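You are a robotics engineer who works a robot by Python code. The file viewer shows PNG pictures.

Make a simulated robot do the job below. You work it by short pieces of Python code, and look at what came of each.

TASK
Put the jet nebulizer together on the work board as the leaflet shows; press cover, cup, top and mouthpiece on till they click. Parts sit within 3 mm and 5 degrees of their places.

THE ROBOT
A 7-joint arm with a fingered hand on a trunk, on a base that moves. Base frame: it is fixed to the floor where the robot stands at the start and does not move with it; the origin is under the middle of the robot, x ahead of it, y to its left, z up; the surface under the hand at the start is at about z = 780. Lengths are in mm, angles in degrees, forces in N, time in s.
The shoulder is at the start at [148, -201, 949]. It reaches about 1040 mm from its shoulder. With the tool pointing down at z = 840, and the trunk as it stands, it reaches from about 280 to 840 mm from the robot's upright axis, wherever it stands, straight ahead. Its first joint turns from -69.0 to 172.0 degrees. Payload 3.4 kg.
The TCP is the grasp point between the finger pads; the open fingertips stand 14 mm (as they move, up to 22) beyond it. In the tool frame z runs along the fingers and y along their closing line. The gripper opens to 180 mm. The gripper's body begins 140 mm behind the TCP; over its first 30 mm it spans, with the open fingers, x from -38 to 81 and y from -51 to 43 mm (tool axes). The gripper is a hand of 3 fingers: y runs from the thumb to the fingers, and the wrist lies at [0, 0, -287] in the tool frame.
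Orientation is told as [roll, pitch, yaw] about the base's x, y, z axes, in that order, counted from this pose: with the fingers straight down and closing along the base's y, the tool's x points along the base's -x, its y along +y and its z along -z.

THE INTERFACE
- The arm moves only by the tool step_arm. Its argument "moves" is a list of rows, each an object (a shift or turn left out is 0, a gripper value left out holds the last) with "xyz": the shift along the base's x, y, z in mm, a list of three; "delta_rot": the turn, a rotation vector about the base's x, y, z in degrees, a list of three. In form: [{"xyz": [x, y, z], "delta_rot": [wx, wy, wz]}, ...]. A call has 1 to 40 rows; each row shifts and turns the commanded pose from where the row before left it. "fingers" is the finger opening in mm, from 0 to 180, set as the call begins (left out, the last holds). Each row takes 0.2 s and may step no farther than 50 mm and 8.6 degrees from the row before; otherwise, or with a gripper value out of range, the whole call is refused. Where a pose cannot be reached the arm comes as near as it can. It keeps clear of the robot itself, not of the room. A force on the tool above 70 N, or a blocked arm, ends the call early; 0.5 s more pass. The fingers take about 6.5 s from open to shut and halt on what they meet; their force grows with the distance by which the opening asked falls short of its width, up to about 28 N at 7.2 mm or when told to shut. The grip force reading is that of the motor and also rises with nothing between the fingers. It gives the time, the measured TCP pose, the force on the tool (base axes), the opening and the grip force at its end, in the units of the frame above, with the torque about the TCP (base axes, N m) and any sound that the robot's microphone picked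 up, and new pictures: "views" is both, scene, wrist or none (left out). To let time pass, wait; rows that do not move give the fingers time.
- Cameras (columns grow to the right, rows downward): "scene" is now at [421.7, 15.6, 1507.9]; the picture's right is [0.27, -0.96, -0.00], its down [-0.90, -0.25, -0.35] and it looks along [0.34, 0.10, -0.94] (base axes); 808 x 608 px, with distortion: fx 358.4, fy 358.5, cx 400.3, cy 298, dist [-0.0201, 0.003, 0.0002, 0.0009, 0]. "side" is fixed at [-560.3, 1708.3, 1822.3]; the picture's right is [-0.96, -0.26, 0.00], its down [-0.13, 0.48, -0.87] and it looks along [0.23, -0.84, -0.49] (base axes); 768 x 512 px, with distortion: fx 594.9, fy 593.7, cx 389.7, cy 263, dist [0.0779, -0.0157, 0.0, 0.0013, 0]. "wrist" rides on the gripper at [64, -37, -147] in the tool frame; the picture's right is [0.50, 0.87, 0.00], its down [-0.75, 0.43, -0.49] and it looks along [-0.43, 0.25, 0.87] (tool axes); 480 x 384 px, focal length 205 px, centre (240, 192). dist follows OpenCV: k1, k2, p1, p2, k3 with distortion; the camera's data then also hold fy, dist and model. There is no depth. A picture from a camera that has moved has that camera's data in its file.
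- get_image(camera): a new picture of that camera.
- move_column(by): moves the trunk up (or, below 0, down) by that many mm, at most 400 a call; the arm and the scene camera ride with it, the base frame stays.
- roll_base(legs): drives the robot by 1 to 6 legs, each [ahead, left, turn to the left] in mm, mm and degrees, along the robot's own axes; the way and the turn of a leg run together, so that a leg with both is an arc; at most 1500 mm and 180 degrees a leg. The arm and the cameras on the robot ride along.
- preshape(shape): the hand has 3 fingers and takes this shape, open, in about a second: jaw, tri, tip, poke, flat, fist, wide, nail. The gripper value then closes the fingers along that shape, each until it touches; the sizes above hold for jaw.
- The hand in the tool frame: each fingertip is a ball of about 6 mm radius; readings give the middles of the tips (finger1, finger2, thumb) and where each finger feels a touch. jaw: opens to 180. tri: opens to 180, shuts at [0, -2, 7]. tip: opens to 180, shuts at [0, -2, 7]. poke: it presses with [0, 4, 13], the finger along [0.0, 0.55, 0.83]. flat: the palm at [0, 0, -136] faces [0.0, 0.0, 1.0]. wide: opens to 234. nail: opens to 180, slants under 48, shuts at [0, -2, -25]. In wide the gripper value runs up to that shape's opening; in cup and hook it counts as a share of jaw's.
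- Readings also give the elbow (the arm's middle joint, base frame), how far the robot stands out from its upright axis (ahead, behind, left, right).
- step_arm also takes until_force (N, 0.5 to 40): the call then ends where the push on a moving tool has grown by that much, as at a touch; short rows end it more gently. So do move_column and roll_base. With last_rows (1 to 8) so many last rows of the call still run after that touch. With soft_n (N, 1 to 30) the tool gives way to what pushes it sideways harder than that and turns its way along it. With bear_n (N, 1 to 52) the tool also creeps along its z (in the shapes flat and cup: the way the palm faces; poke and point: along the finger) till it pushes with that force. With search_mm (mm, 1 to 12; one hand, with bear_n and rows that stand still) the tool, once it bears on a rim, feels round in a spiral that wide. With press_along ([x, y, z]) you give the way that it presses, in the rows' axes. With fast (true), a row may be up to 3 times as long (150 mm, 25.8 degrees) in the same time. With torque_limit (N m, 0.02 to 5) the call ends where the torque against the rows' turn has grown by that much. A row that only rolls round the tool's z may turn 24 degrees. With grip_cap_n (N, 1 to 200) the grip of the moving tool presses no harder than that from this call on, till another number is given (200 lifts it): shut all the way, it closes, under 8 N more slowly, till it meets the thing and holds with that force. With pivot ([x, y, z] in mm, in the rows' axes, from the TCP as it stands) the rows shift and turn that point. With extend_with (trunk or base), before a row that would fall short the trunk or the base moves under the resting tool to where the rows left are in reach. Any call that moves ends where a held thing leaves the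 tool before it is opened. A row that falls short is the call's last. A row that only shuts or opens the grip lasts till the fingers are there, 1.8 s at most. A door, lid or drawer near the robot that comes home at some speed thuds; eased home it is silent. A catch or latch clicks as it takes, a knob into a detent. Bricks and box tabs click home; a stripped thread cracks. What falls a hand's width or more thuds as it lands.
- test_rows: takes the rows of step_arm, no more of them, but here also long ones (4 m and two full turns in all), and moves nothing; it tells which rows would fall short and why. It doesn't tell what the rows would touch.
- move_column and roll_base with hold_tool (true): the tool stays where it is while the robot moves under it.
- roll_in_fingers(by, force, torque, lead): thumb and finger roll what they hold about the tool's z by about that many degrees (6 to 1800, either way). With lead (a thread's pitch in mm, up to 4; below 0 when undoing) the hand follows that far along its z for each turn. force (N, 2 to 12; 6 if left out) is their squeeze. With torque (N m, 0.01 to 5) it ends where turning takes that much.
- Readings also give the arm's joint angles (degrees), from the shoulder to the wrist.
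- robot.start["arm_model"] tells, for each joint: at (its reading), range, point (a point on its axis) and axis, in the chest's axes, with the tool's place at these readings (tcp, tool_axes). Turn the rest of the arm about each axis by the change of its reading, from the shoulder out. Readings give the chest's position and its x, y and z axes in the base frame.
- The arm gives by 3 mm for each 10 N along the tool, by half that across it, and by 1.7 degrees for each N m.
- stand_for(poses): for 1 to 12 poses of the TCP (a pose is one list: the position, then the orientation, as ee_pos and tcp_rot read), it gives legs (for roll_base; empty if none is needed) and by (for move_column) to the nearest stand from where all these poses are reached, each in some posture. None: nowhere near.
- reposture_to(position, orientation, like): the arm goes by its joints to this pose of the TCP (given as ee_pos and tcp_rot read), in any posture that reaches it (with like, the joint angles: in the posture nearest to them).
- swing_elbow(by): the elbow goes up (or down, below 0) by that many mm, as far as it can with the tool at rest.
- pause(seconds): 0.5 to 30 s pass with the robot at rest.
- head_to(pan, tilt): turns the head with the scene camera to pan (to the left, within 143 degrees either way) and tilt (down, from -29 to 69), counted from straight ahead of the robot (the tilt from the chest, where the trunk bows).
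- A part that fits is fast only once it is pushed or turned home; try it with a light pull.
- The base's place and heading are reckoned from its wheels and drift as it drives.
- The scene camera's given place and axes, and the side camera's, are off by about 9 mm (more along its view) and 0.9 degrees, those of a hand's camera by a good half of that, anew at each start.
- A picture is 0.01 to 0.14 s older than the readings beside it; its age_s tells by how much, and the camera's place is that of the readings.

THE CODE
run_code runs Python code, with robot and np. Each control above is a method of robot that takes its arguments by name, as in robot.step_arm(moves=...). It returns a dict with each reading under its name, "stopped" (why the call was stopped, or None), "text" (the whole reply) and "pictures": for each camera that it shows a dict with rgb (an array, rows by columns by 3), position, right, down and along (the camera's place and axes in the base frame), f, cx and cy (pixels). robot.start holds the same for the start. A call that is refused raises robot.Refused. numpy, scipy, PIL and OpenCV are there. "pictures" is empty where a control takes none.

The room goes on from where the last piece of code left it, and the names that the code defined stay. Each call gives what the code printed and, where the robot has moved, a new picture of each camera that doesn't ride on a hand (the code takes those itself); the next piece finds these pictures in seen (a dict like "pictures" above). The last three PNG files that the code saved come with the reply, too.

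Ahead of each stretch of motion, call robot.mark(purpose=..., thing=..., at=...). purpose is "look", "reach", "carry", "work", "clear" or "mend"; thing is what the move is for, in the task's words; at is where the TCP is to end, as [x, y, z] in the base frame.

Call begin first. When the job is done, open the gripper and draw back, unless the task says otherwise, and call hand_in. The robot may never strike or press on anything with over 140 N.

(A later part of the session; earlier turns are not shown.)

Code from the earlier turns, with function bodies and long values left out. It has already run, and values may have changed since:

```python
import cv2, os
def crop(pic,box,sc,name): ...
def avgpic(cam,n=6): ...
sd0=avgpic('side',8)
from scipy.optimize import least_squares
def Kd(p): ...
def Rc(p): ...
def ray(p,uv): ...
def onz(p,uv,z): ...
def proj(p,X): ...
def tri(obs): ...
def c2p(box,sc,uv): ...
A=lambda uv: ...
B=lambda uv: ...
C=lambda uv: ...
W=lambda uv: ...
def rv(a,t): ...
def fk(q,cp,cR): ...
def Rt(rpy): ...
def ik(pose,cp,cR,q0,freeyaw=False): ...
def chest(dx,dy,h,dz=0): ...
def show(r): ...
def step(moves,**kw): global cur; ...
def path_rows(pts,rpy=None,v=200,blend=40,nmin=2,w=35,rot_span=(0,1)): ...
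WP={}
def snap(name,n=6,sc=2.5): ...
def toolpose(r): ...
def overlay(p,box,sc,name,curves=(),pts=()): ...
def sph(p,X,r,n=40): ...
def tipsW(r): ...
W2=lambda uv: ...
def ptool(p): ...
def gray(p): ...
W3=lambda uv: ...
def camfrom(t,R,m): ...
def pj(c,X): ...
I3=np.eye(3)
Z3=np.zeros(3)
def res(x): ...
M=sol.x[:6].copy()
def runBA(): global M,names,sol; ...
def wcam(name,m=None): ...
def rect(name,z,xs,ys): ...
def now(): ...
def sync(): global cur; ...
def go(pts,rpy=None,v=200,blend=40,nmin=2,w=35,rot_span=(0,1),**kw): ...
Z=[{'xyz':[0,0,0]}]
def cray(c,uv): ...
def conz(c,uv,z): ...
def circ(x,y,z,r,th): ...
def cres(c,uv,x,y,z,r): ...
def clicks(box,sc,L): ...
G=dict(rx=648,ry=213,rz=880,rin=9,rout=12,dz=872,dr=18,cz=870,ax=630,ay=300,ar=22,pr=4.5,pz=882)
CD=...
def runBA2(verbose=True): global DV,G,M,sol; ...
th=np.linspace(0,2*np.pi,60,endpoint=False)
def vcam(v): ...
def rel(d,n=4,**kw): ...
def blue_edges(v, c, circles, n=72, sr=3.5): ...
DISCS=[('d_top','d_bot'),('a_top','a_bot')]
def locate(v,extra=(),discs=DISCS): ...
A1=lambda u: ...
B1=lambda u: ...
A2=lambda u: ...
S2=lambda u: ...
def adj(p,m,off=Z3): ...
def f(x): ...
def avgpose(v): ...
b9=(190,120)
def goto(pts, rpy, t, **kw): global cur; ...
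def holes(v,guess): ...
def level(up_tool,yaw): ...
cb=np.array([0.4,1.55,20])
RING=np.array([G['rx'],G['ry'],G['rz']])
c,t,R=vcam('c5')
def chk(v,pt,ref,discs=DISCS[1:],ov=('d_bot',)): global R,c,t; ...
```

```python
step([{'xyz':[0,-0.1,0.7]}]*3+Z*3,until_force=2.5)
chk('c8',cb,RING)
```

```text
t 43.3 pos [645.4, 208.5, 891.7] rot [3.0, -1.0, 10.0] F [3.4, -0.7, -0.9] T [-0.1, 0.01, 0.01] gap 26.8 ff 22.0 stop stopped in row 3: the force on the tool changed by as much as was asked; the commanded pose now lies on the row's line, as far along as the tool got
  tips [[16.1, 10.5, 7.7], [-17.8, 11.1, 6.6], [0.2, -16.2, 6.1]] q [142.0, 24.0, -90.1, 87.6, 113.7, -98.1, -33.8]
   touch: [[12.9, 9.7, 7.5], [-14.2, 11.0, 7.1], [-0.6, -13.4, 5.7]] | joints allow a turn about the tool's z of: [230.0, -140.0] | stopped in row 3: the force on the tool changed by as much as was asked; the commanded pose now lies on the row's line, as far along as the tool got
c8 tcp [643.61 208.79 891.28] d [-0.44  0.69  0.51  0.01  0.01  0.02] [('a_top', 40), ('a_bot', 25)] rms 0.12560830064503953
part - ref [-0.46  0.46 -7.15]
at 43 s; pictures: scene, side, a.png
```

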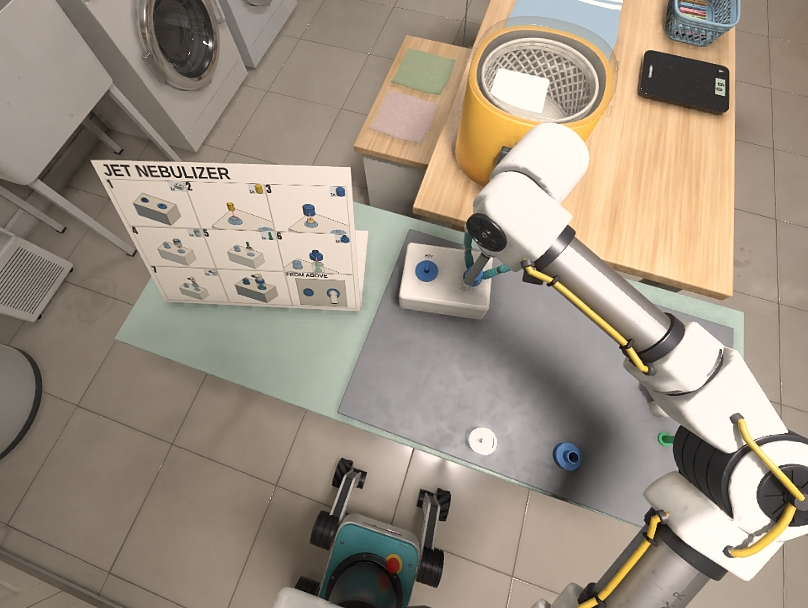

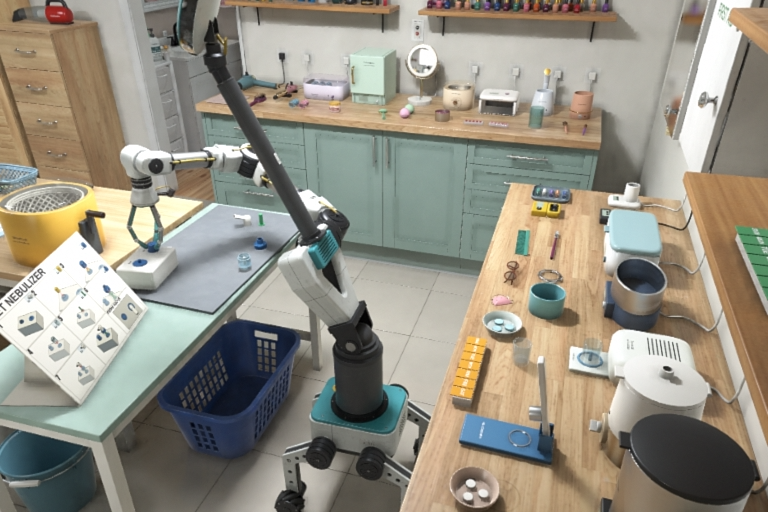

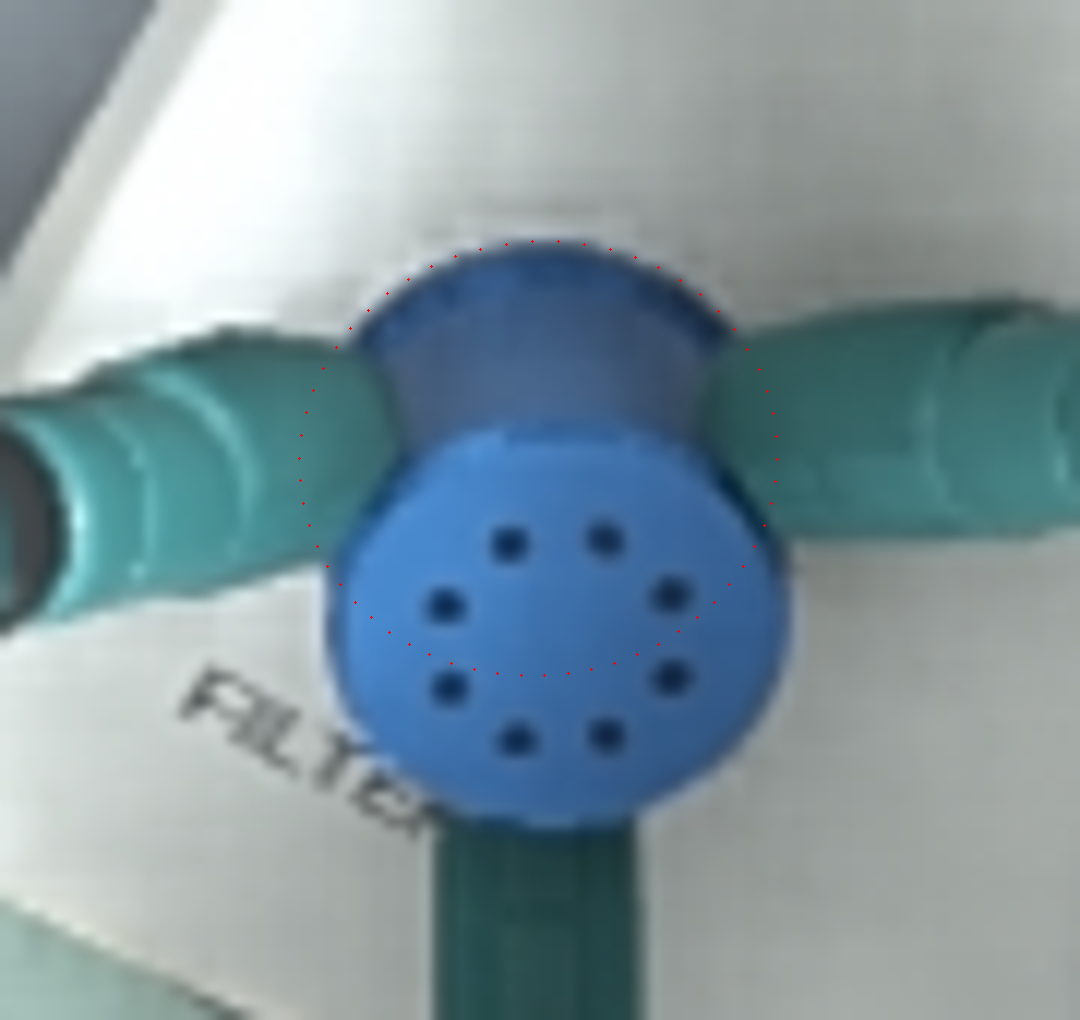

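```python
step([{'xyz':[0.35,-0.1,1.0]}]*2+Z*3)
chk('c9',cb,RING)
```

```text
t 44.3 pos [645.6, 208.6, 892.0] rot [3.0, -0.9, 10.1] F [2.1, -1.8, -4.5] T [-0.09, -0.02, 0.01] gap 26.8 ff 21.7 stop None
  tips [[16.1, 10.5, 7.7], [-17.8, 11.1, 6.6], [0.2, -16.2, 6.1]] q [142.0, 23.9, -90.0, 87.4, 113.8, -98.3, -33.8]
   mean force: [1.92, -1.74, -3.86] | touch: [[13.2, 9.4, 6.1], [-13.9, 10.0, 7.2], [0.1, -13.1, 6.4]] | joints allow a turn about the tool's z of: [230.0, -140.0]
c9 tcp [643.81 208.88 891.65] d [-0.49  0.44  0.24  0.    0.01  0.02] [('a_top', 40), ('a_bot', 25)] rms 0.12520004929871476
part - ref [-0.3   0.54 -6.79]
at 44 s; pictures: scene, side, a.png
```

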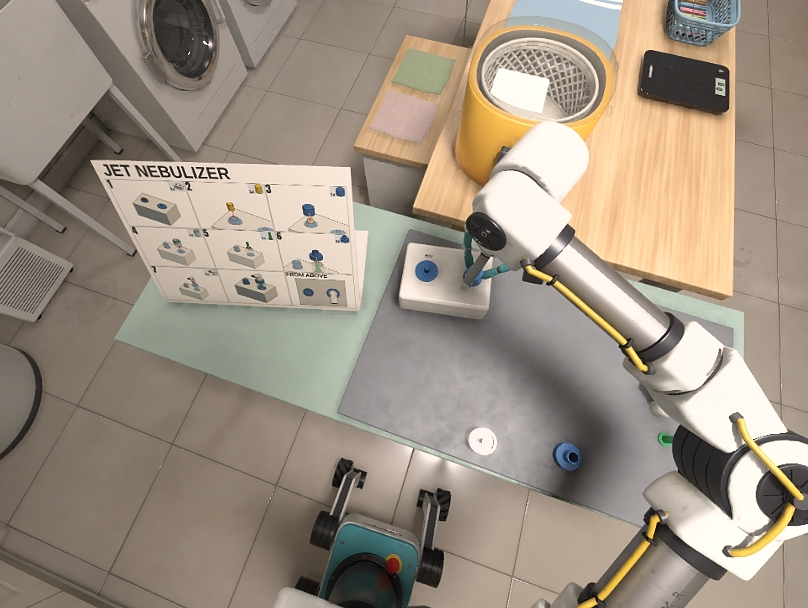

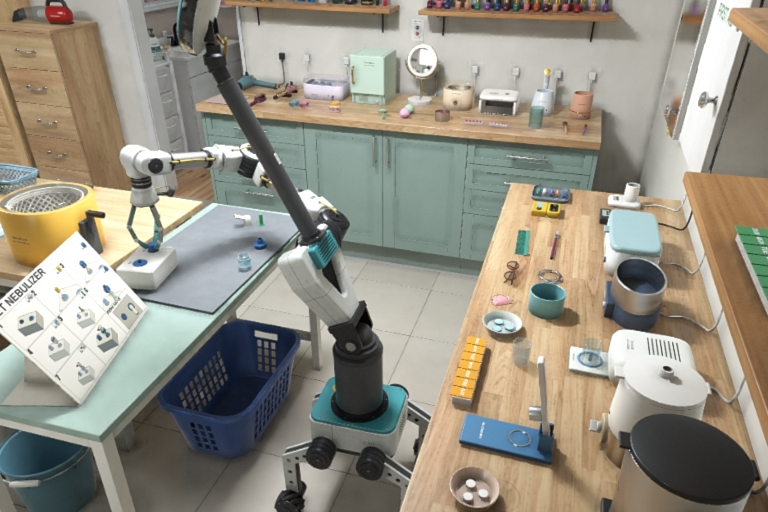

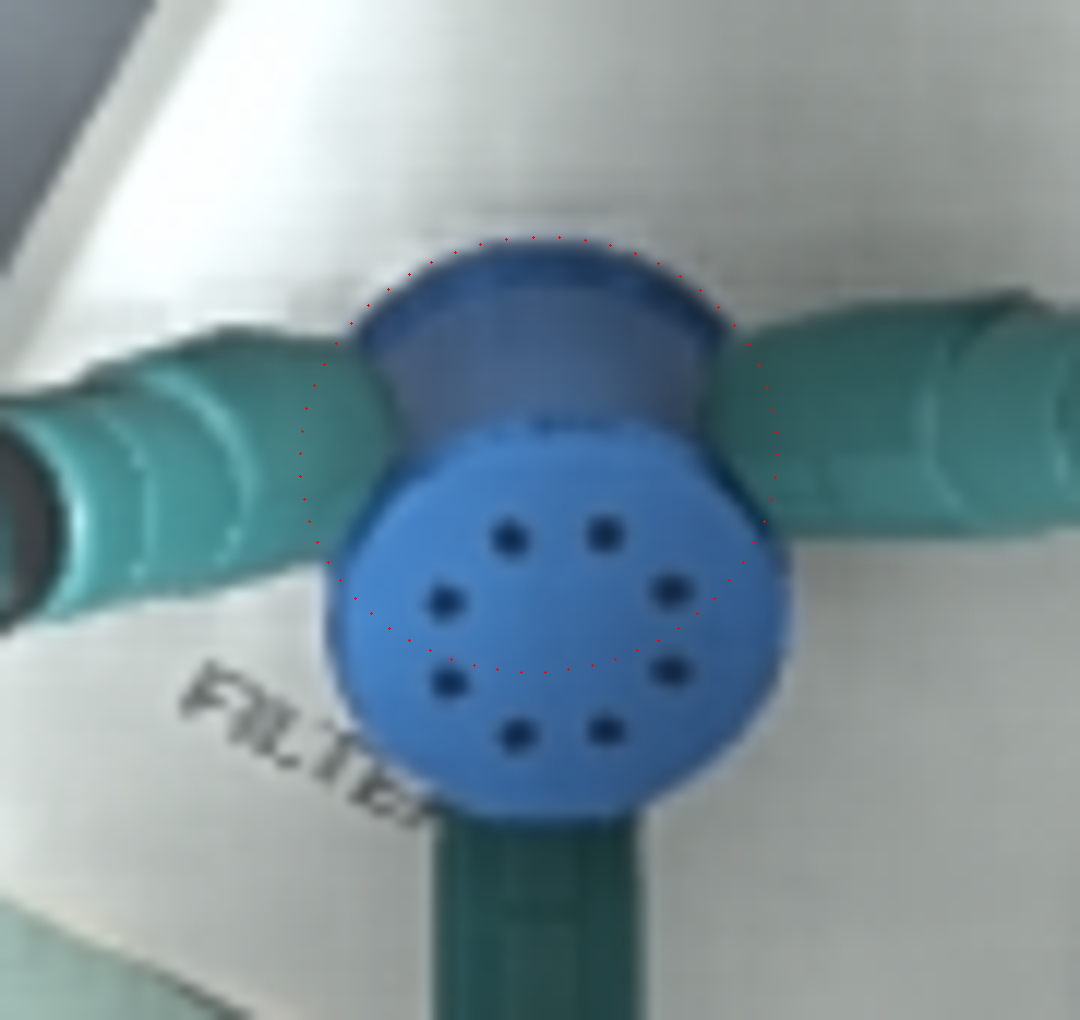

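```python
robot.mark(purpose='clear',thing='cover',at=[644,209,930])
step([{'xyz':[0,0,-0.7]}]*2+Z,fingers=44)
robot.mark(purpose='reach',thing='cup',at=[366,123,828])
sync(); rows=path_rows([[644,209,940],[520,165,935],[366.3,123.3,905],[366.3,123.3,875]],[0,0,10],v=200,blend=30)
tr=robot.test_rows(moves=rows+[{'xyz':[0,0,-50]}]); print(tr['text'])
if 'every row' in tr['text']:
    step(rows,fingers=74); print(sync())
    p=snap('u1'); crop(p,(190,110,300,220),9,'a.png'); crop(WP['s1'],(10,18,80,73),14,'b.png')
```

```text
t 46.5 pos [645.2, 209.3, 891.8] rot [3.0, -0.9, 10.0] F [-0.3, 0.7, -0.1] T [0.01, 0.01, 0.01] gap 44.9 ff 0.1 stop None
  tips [[24.4, 14.3, 6.4], [-24.3, 14.4, 6.6], [0.0, -28.6, 7.0]] q [141.9, 23.8, -90.0, 87.1, 113.7, -98.3, -34.0]
   joints allow a turn about the tool's z of: [230.0, -140.0]
every row is in reach
fingertips at the last pose, as now bent (base frame): [[340.0, 133.0, 818.0], [388.0, 141.0, 818.0], [371.0, 96.0, 818.0]]
t 49.4 pos [368.5, 125.0, 875.8] rot [0.0, 0.0, 9.9] F [-0.4, -1.4, 0.5] T [0.02, -0.01, 0.01] gap 74.2 ff 0.0 stop None
  tips [[37.2, 22.7, 6.8], [-36.7, 21.3, 7.0], [-0.2, -42.4, 7.0]] q [154.8, 49.7, -82.8, 138.8, 133.8, -94.4, -7.2]
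   joints allow a turn about the tool's z of: [180.0, -180.0]
(array([367.72, 123.95, 875.16]), array([0.06, 0.07, 9.99]))
at 49 s; pictures: scene, side, w_u1.png, a.png, b.png
```

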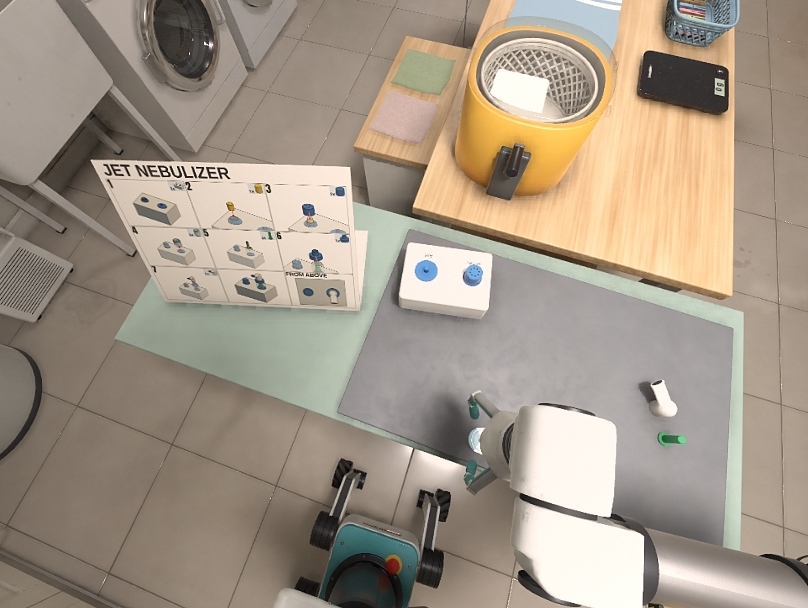

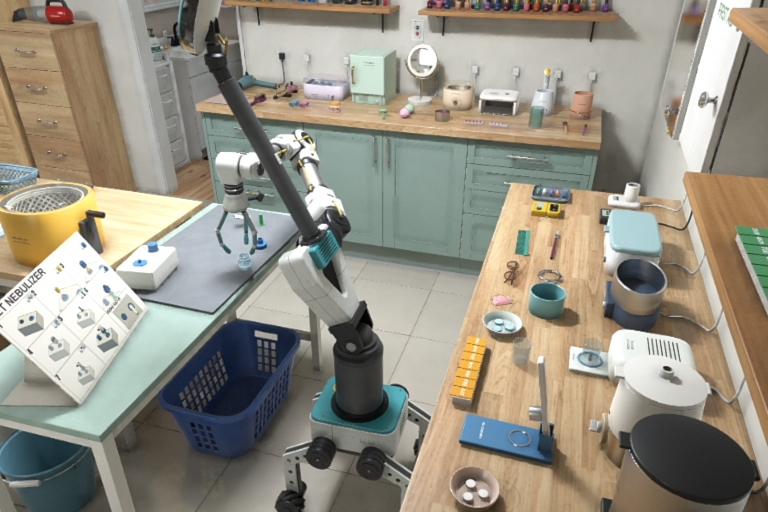

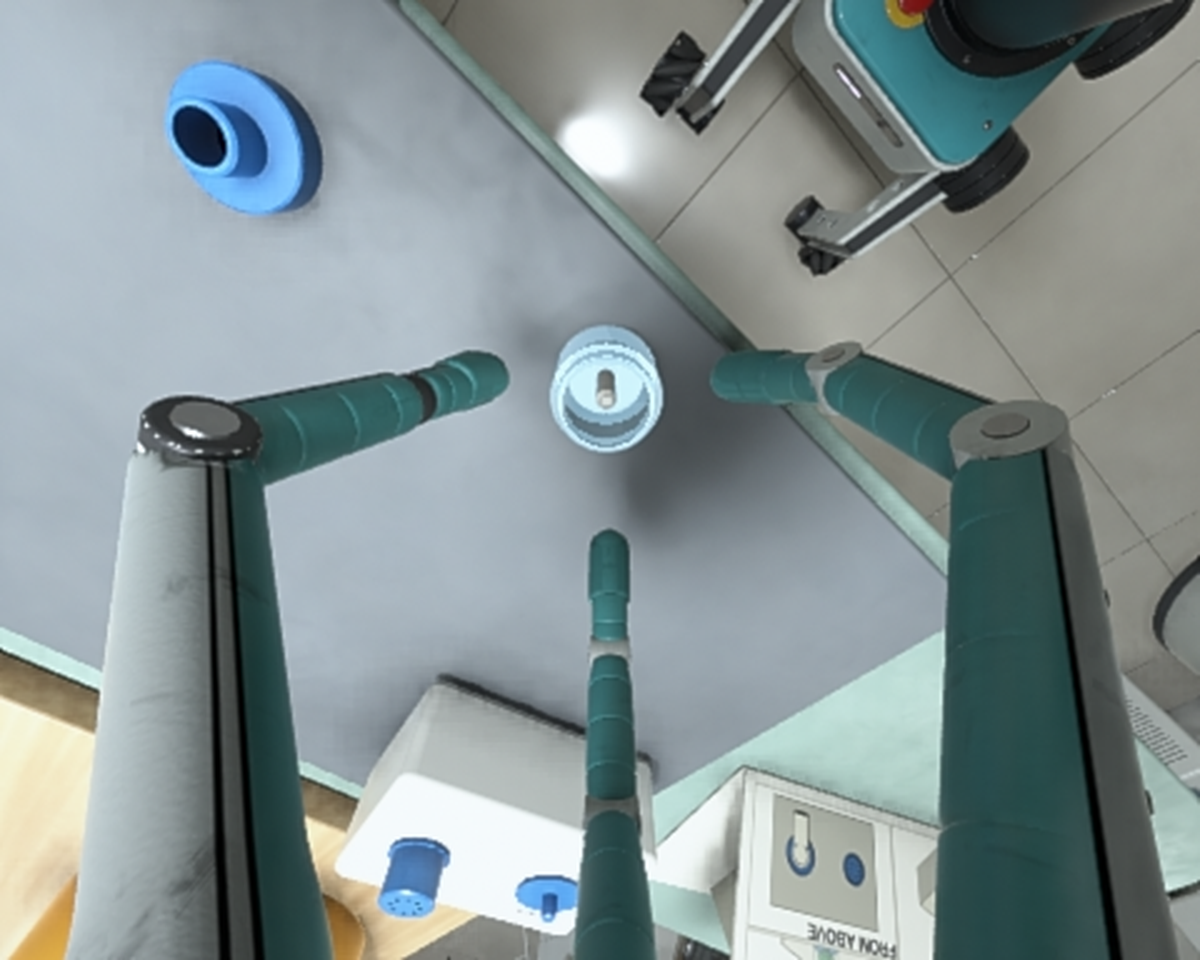

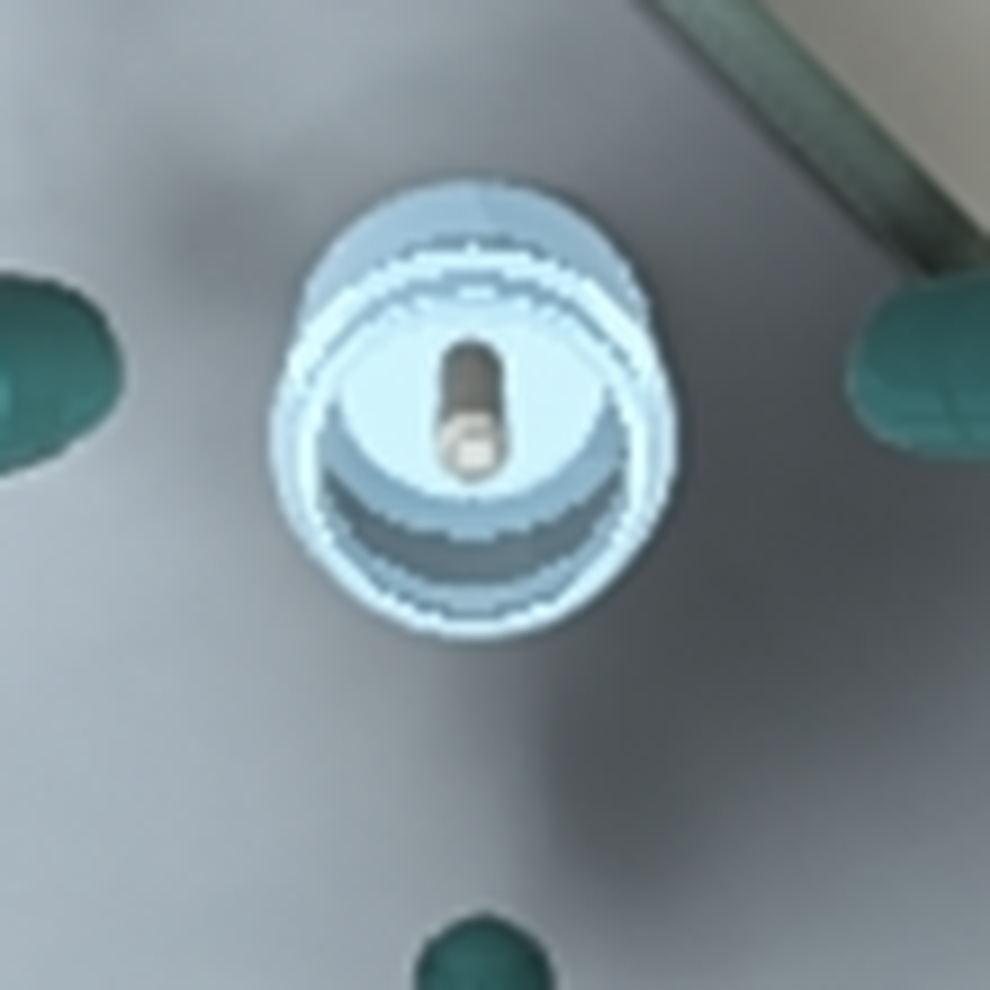

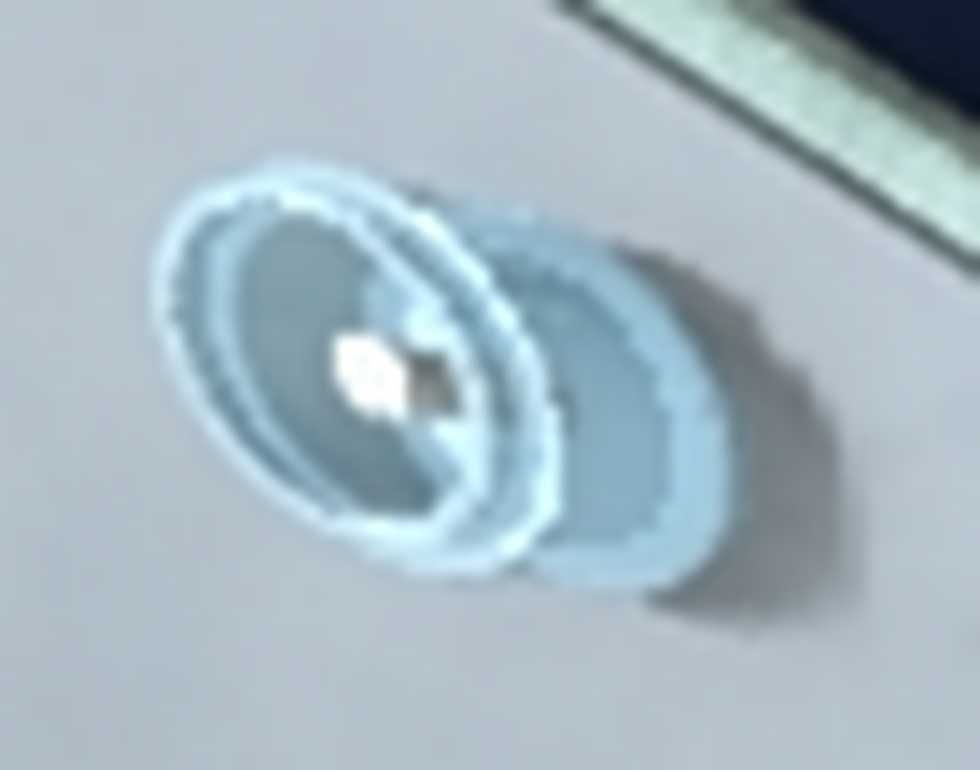

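```python
c,t,R=avgpose('u1'); b8=(190,110); cs=vcam('s1')[0]; bs=(10,18)
neck=clicks(b8,9,[(300,470),(345,570),(400,622),(475,640),(550,622),(610,565),(650,470),(475,287),(400,303),(550,303)])
sho=clicks(b8,9,[(270,440),(290,355),(350,285),(475,248),(600,287),(660,355),(679,440),(282,505),(668,500)])
bod=clicks(b8,9,[(308,295),(370,215),(475,180),(575,213),(640,295)])
nb=clicks(b8,9,[(440,370),(450,347),(471,338),(493,347),(503,370)]); nt=clicks(b8,9,[(438,447),(473,412),(508,447),(473,483)])
flo=clicks(b8,9,[(340,395),(385,470),(473,499),(560,470),(607,395)])
necks=clicks(bs,14,[(152,290),(185,200),(270,180),(400,250),(490,400),(480,510),(400,545),(280,500),(190,400)])
shos=clicks(bs,14,[(290,158),(420,210),(520,330),(562,470),(530,550),(450,578)]); bods=clicks(bs,14,[(520,205),(630,265),(710,380),(732,480),(690,570),(610,592)])
def f(x):
    X,Y,z1,r1,z2,r2,z3,z4,r4,z5,r5=x
    return np.r_[cres(c,neck,X,Y,z1,r1),cres(c,sho,X,Y,z2,r2),cres(c,bod,X,Y,z3,r2),cres(c,nb,X,Y,z4,r4),cres(c,nt,X,Y,z5,r4),cres(c,flo,X,Y,z4,r5),cres(cs,necks,X,Y,z1,r1),cres(cs,shos,X,Y,z2,r2),cres(cs,bods,X,Y,z3,r2)]
so=least_squares(f,[366,123,844,19,837,22,805,812,3.7,835,17]); CUP=so.x; print(CUP,np.std(so.fun),t)
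crop(WP['u1'],(55,15,140,95),11,'a.png'); crop(WP['u1'],(135,300,375,384),6,'b.png'); crop(sd0,(230,245,260,275),25,'c.png')
```

```text
[367.5  122.33 842.22  18.91 836.22  21.84 807.84 809.22   3.88 835.    16.51] 0.42465593986780026 [368.11 124.47 875.48]
at 49 s; pictures: a.png, b.png, c.png
```

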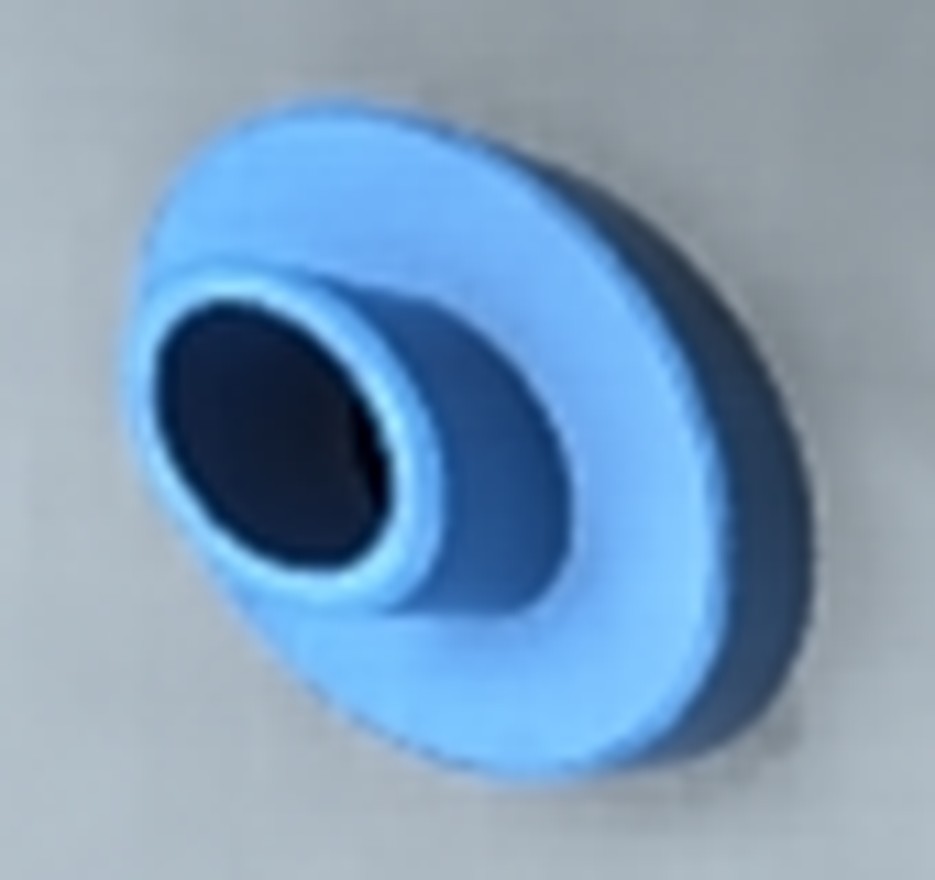

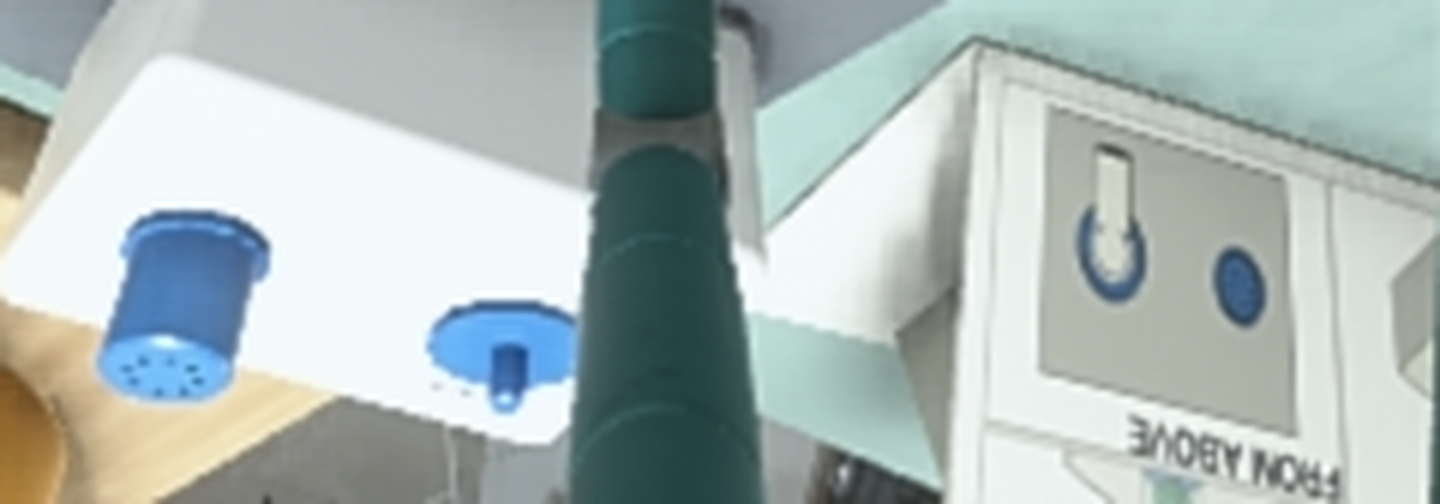

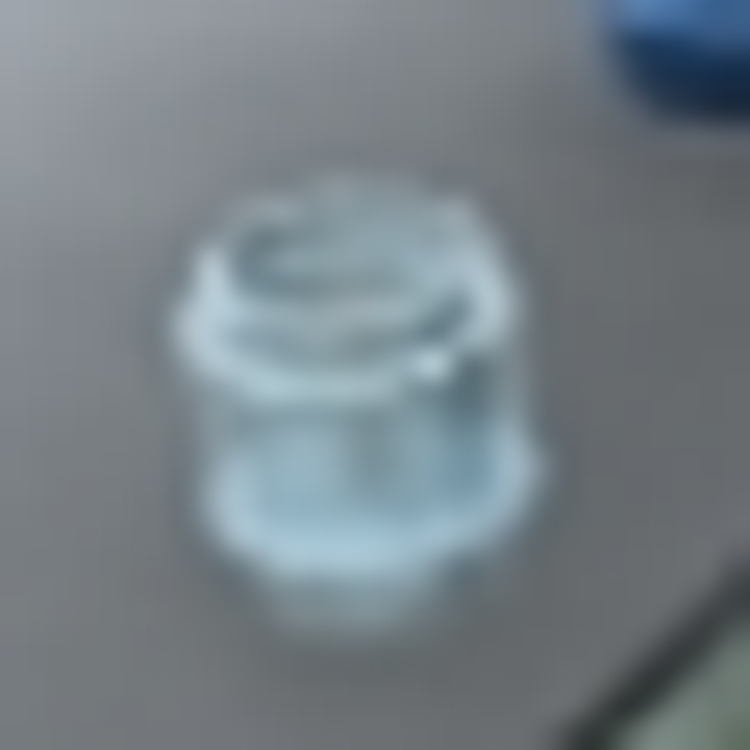

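```python
bt_=(55,15)
t_in=clicks(bt_,11,[(153,390),(175,322),(235,298),(320,335),(380,420),(394,500),(370,555),(310,573),(225,530),(170,455)])
t_out=clicks(bt_,11,[(240,262),(340,295),(415,390),(446,490),(425,570),(380,608)])
t_nb=clicks(bt_,11,[(420,297),(505,355),(560,450),(573,520),(550,590)])
t_top=clicks(bt_,11,[(145,250),(210,135),(330,98),(470,140),(600,245),(695,400),(732,550),(700,690),(630,760),(530,782),(400,745),(280,650)])
t_bot=clicks(bt_,11,[(640,220),(740,330),(805,470),(815,570),(785,675),(720,745)])
def f(x):
    X,Y,z1,ri,ro,z2,r2=x
    return np.r_[cres(c,t_in,X,Y,z1,ri),cres(c,t_out,X,Y,z1,ro),cres(c,t_nb,X,Y,z2,ro),cres(c,t_top,X,Y,z2,r2),cres(c,t_bot,X,Y,794.7,r2)]
so=least_squares(f,[384,-32,828,8,10,810,22]); TOP=so.x; print(TOP,np.std(so.fun))
goto([[CUP[0],CUP[1]-.5,860],[CUP[0],CUP[1]-.5,826]],[0,0,10],t,v=70,blend=8,fingers=60)
p=snap('u2'); os.remove('w_u2.png'); crop(p,(190,120,300,230),9,'a.png'); c,t,R=avgpose('u2'); print(t)
```

```text
[385.1  -32.09 827.22   8.27  10.94 809.01  22.53] 0.38247801092324085
t 51.3 pos [367.2, 120.6, 826.4] rot [0.2, 0.3, 9.8] F [0.5, -0.2, 0.2] T [0.02, -0.01, -0.01] gap 58.7 ff 0.0 stop None
  tips [[30.4, 17.9, 6.6], [-31.3, 18.9, 7.7], [0.7, -36.4, 6.7]] q [169.9, 48.3, -106.5, 144.0, 131.1, -79.0, -13.4]
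   joints allow a turn about the tool's z of: [180.0, -150.0]
   settled [367.97 119.82 826.02] [0.09 0.22 9.97]
[367.58 120.21 826.21]
at 51 s; pictures: scene, side, a.png
```

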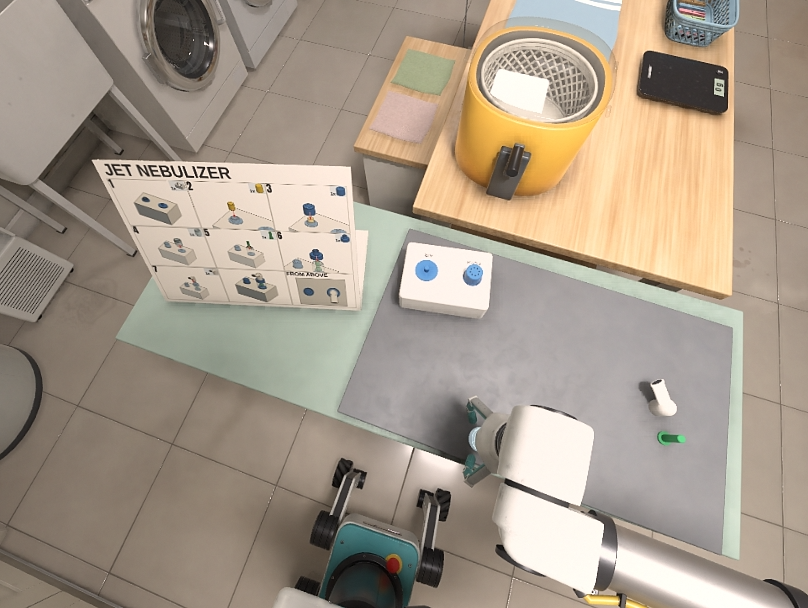

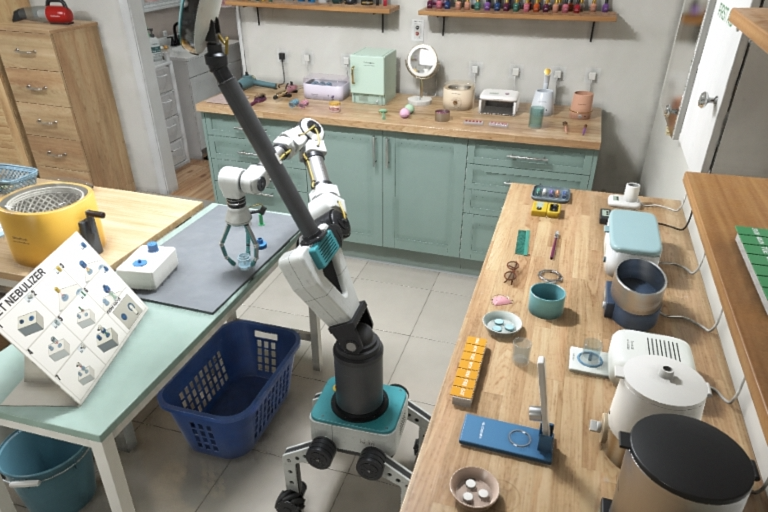

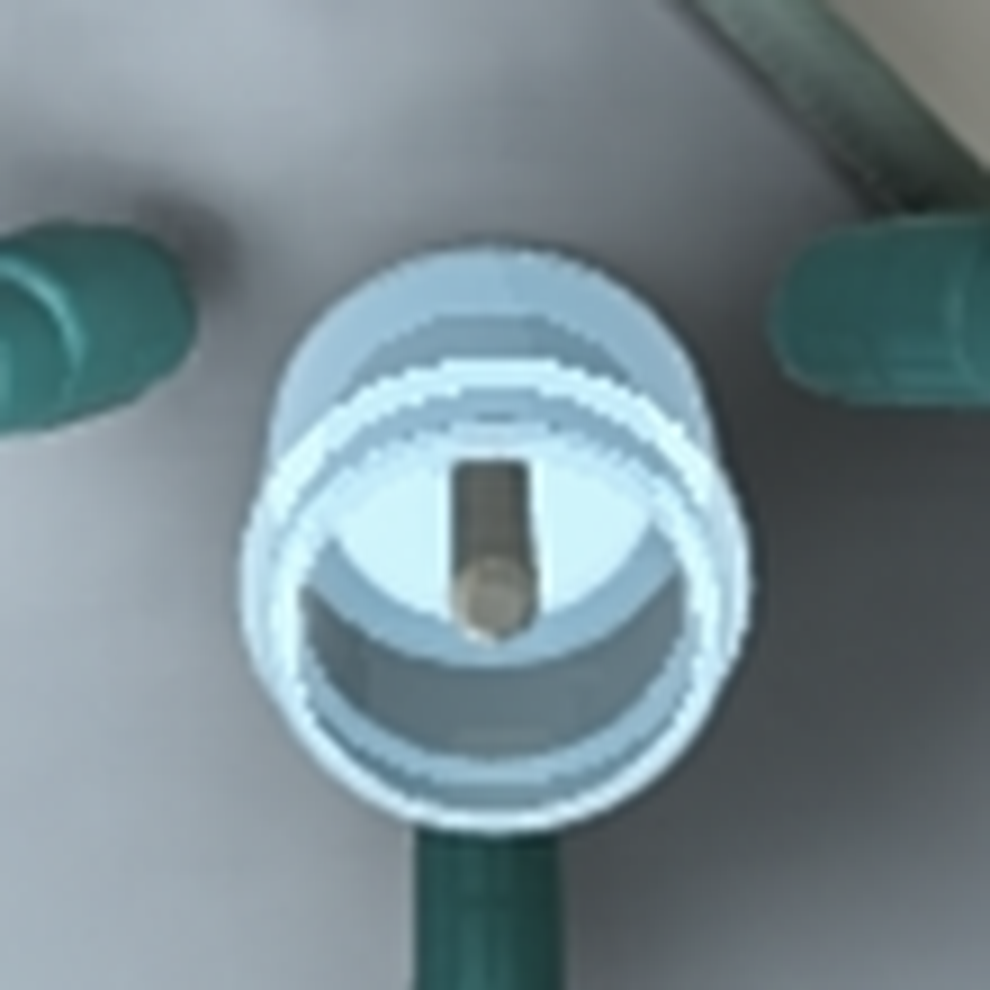

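```python
ct=camfrom(Z3,I3,M)
U2=dict(neck=clicks(b9,9,[(273,630),(300,715),(380,803),(495,836),(610,803),(690,715),(719,625),(495,418),(400,437),(590,437)]),
sho=clicks(b9,9,[(241,585),(275,470),(370,388),(495,358),(620,388),(715,470),(751,585),(255,660),(737,655)]),
bod=clicks(b9,9,[(280,390),(330,310),(410,259),(492,245),(580,262),(655,312),(705,390)]),
nt=clicks(b9,9,[(452,600),(495,556),(539,600),(495,643)]))
def f(x):
    X,Y,z1,r1,z2,r2,z3,z4,r4,z5,r5=x[:11]; c=vcam('u1')[0]; c2=vcam('u2')[0]; c2=(c2[0]+x[11:14],c2[1])
    return np.r_[cres(c,neck,X,Y,z1,r1),cres(c,sho,X,Y,z2,r2),cres(c,bod,X,Y,z3,r2),cres(c,nb,X,Y,z4,r4),cres(c,nt,X,Y,z5,r4),cres(c,flo,X,Y,z4,r5),cres(cs,necks,X,Y,z1,r1),cres(cs,shos,X,Y,z2,r2),cres(cs,bods,X,Y,z3,r2),
      cres(c2,U2['neck'],X,Y,z1,r1),cres(c2,U2['sho'],X,Y,z2,r2),cres(c2,U2['bod'],X,Y,z3,r2),cres(c2,U2['nt'],X,Y,z5,r4),x[11:14]*.6]
so=least_squares(f,np.r_[CUP,0,0,0]); CUP=so.x[:11]; print(so.x,np.std(so.fun)); c,t,R=vcam('u2'); print('cup in tool',R.T@(np.r_[CUP[:2],794.7]-t-so.x[11:]))
step(Z*5,fingers=0,grip_cap_n=15)
p=snap('u3'); os.remove('w_u3.png'); crop(p,(190,120,300,230),9,'a.png'); c,t,R=avgpose('u3'); print(t)
```

```text
[367.48 122.28 842.25  18.87 836.08  21.76 807.16 809.43   3.9  835.78  16.48  -0.56   1.08   0.34] 0.4434859187370531
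cup in tool [-0.73  0.84 31.85]
t 53.7 pos [367.2, 120.4, 826.4] rot [0.1, 0.2, 9.8] F [0.0, 0.5, -0.7] T [0.01, -0.01, 0.02] gap 38.9 ff 13.8 stop None
  tips [[21.6, 12.1, 7.3], [-21.8, 12.0, 7.4], [0.3, -23.6, 6.6]] q [169.8, 48.3, -106.4, 144.0, 131.1, -79.0, -13.3]
   mean force: [0.14, -0.08, 0.06] | touch: [[18.4, 10.7, 7.6], [-19.0, 10.8, 7.2], [-1.0, -19.9, 6.0]] | joints allow a turn about the tool's z of: [180.0, -150.0]
[367.62 120.08 826.16]
at 54 s; pictures: scene, side, a.png
```

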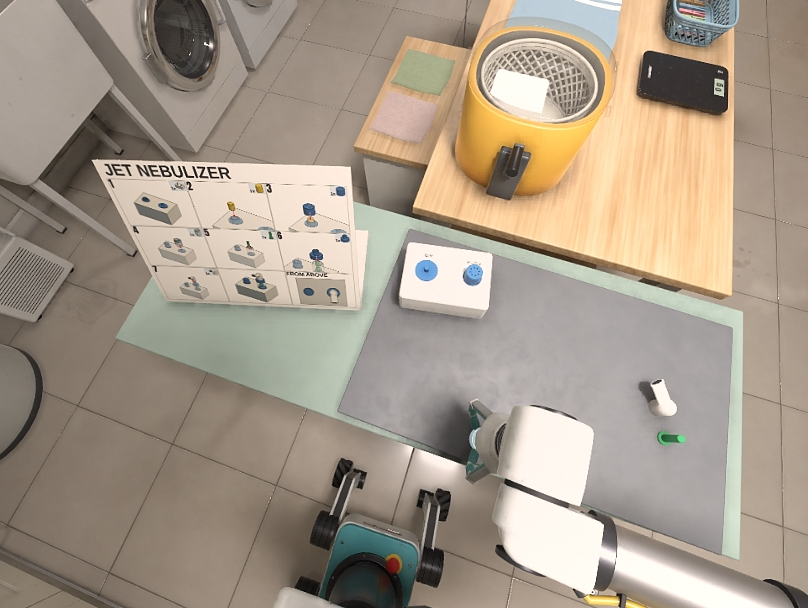

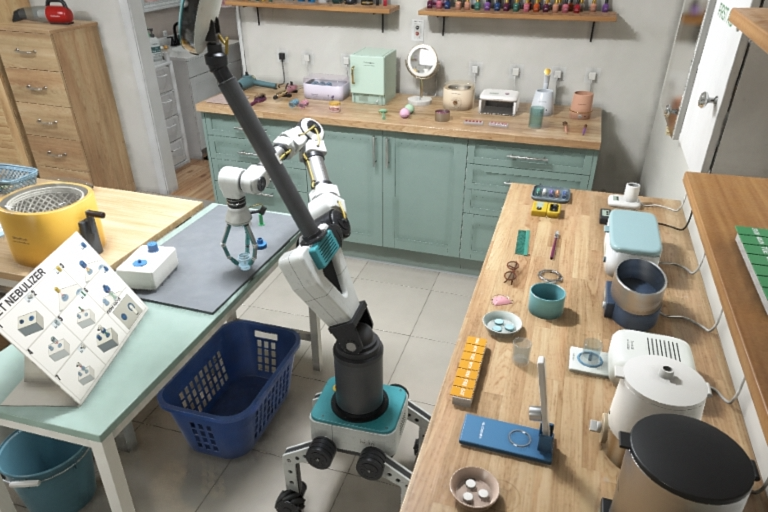

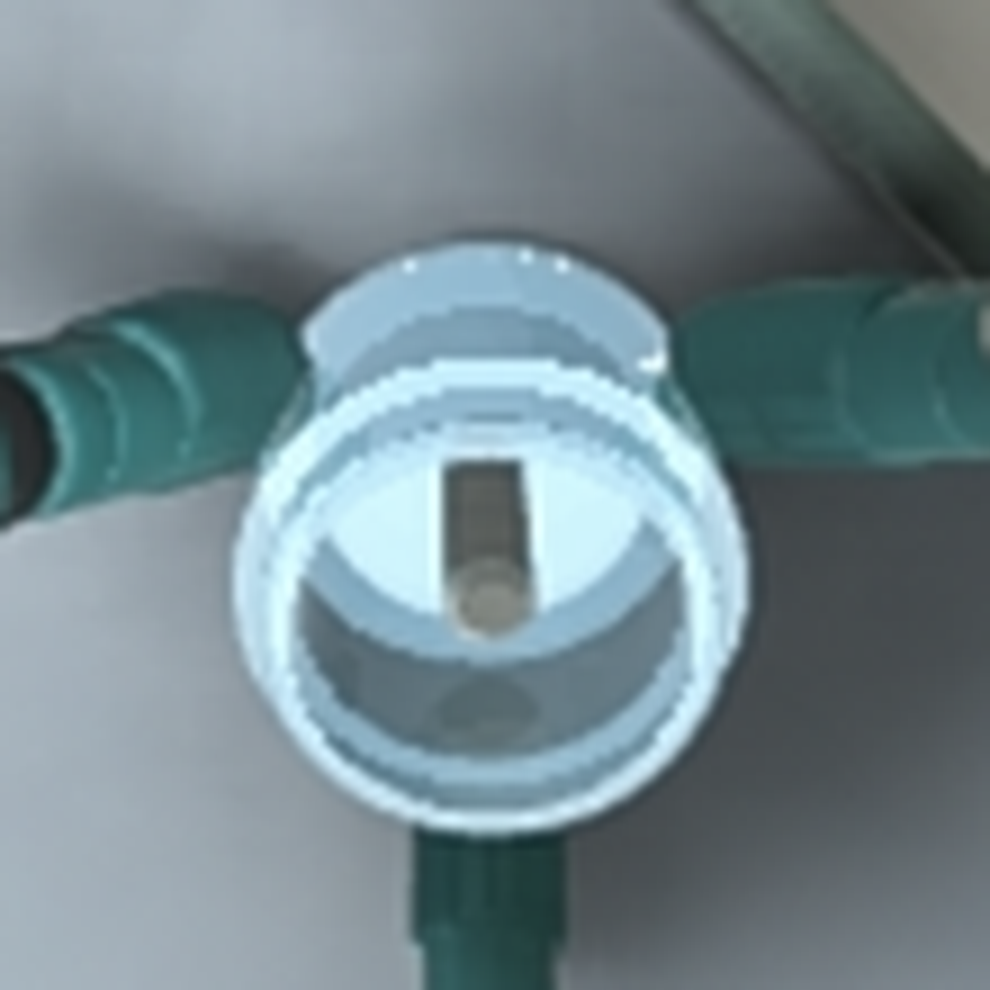

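```python
robot.mark(purpose='carry',thing='cup',at=[632,298,903])
goto([[367.6,120.2,890],[540,235,940],[632.2,297.9,940],[632.2,297.9,921]],[0,0,10],t,v=170,blend=35)
p=snap('u4'); crop(p,(190,120,300,230),9,'a.png'); c,t,R=avgpose('u4'); print(t)
overlay(p,(100,60,300,220),6,'b.png',[pj(c,circ(*[G[k] for k in CD[n]],th)) for n in ['d_bot','a_bot']])
```

```text
t 57.9 pos [629.0, 298.9, 920.4] rot [0.2, -0.3, 9.9] F [0.7, 0.1, -0.2] T [0.01, 0.0, -0.03] gap 38.9 ff 15.2 stop None
  tips [[20.9, 13.3, 6.5], [-21.8, 12.0, 7.4], [0.3, -23.6, 6.6]] q [146.2, 10.4, -91.8, 77.5, 117.7, -99.4, -30.6]
   touch: [[17.5, 10.7, 7.5], [-18.8, 10.0, 6.8], [-1.2, -21.7, 6.2]] | joints allow a turn about the tool's z of: [220.0, -140.0]
   settled [628.99 299.72 919.94] [ 0.12 -0.24  9.96]
[629.   299.31 920.17]
at 58 s; pictures: scene, side, w_u4.png, a.png, b.png
```

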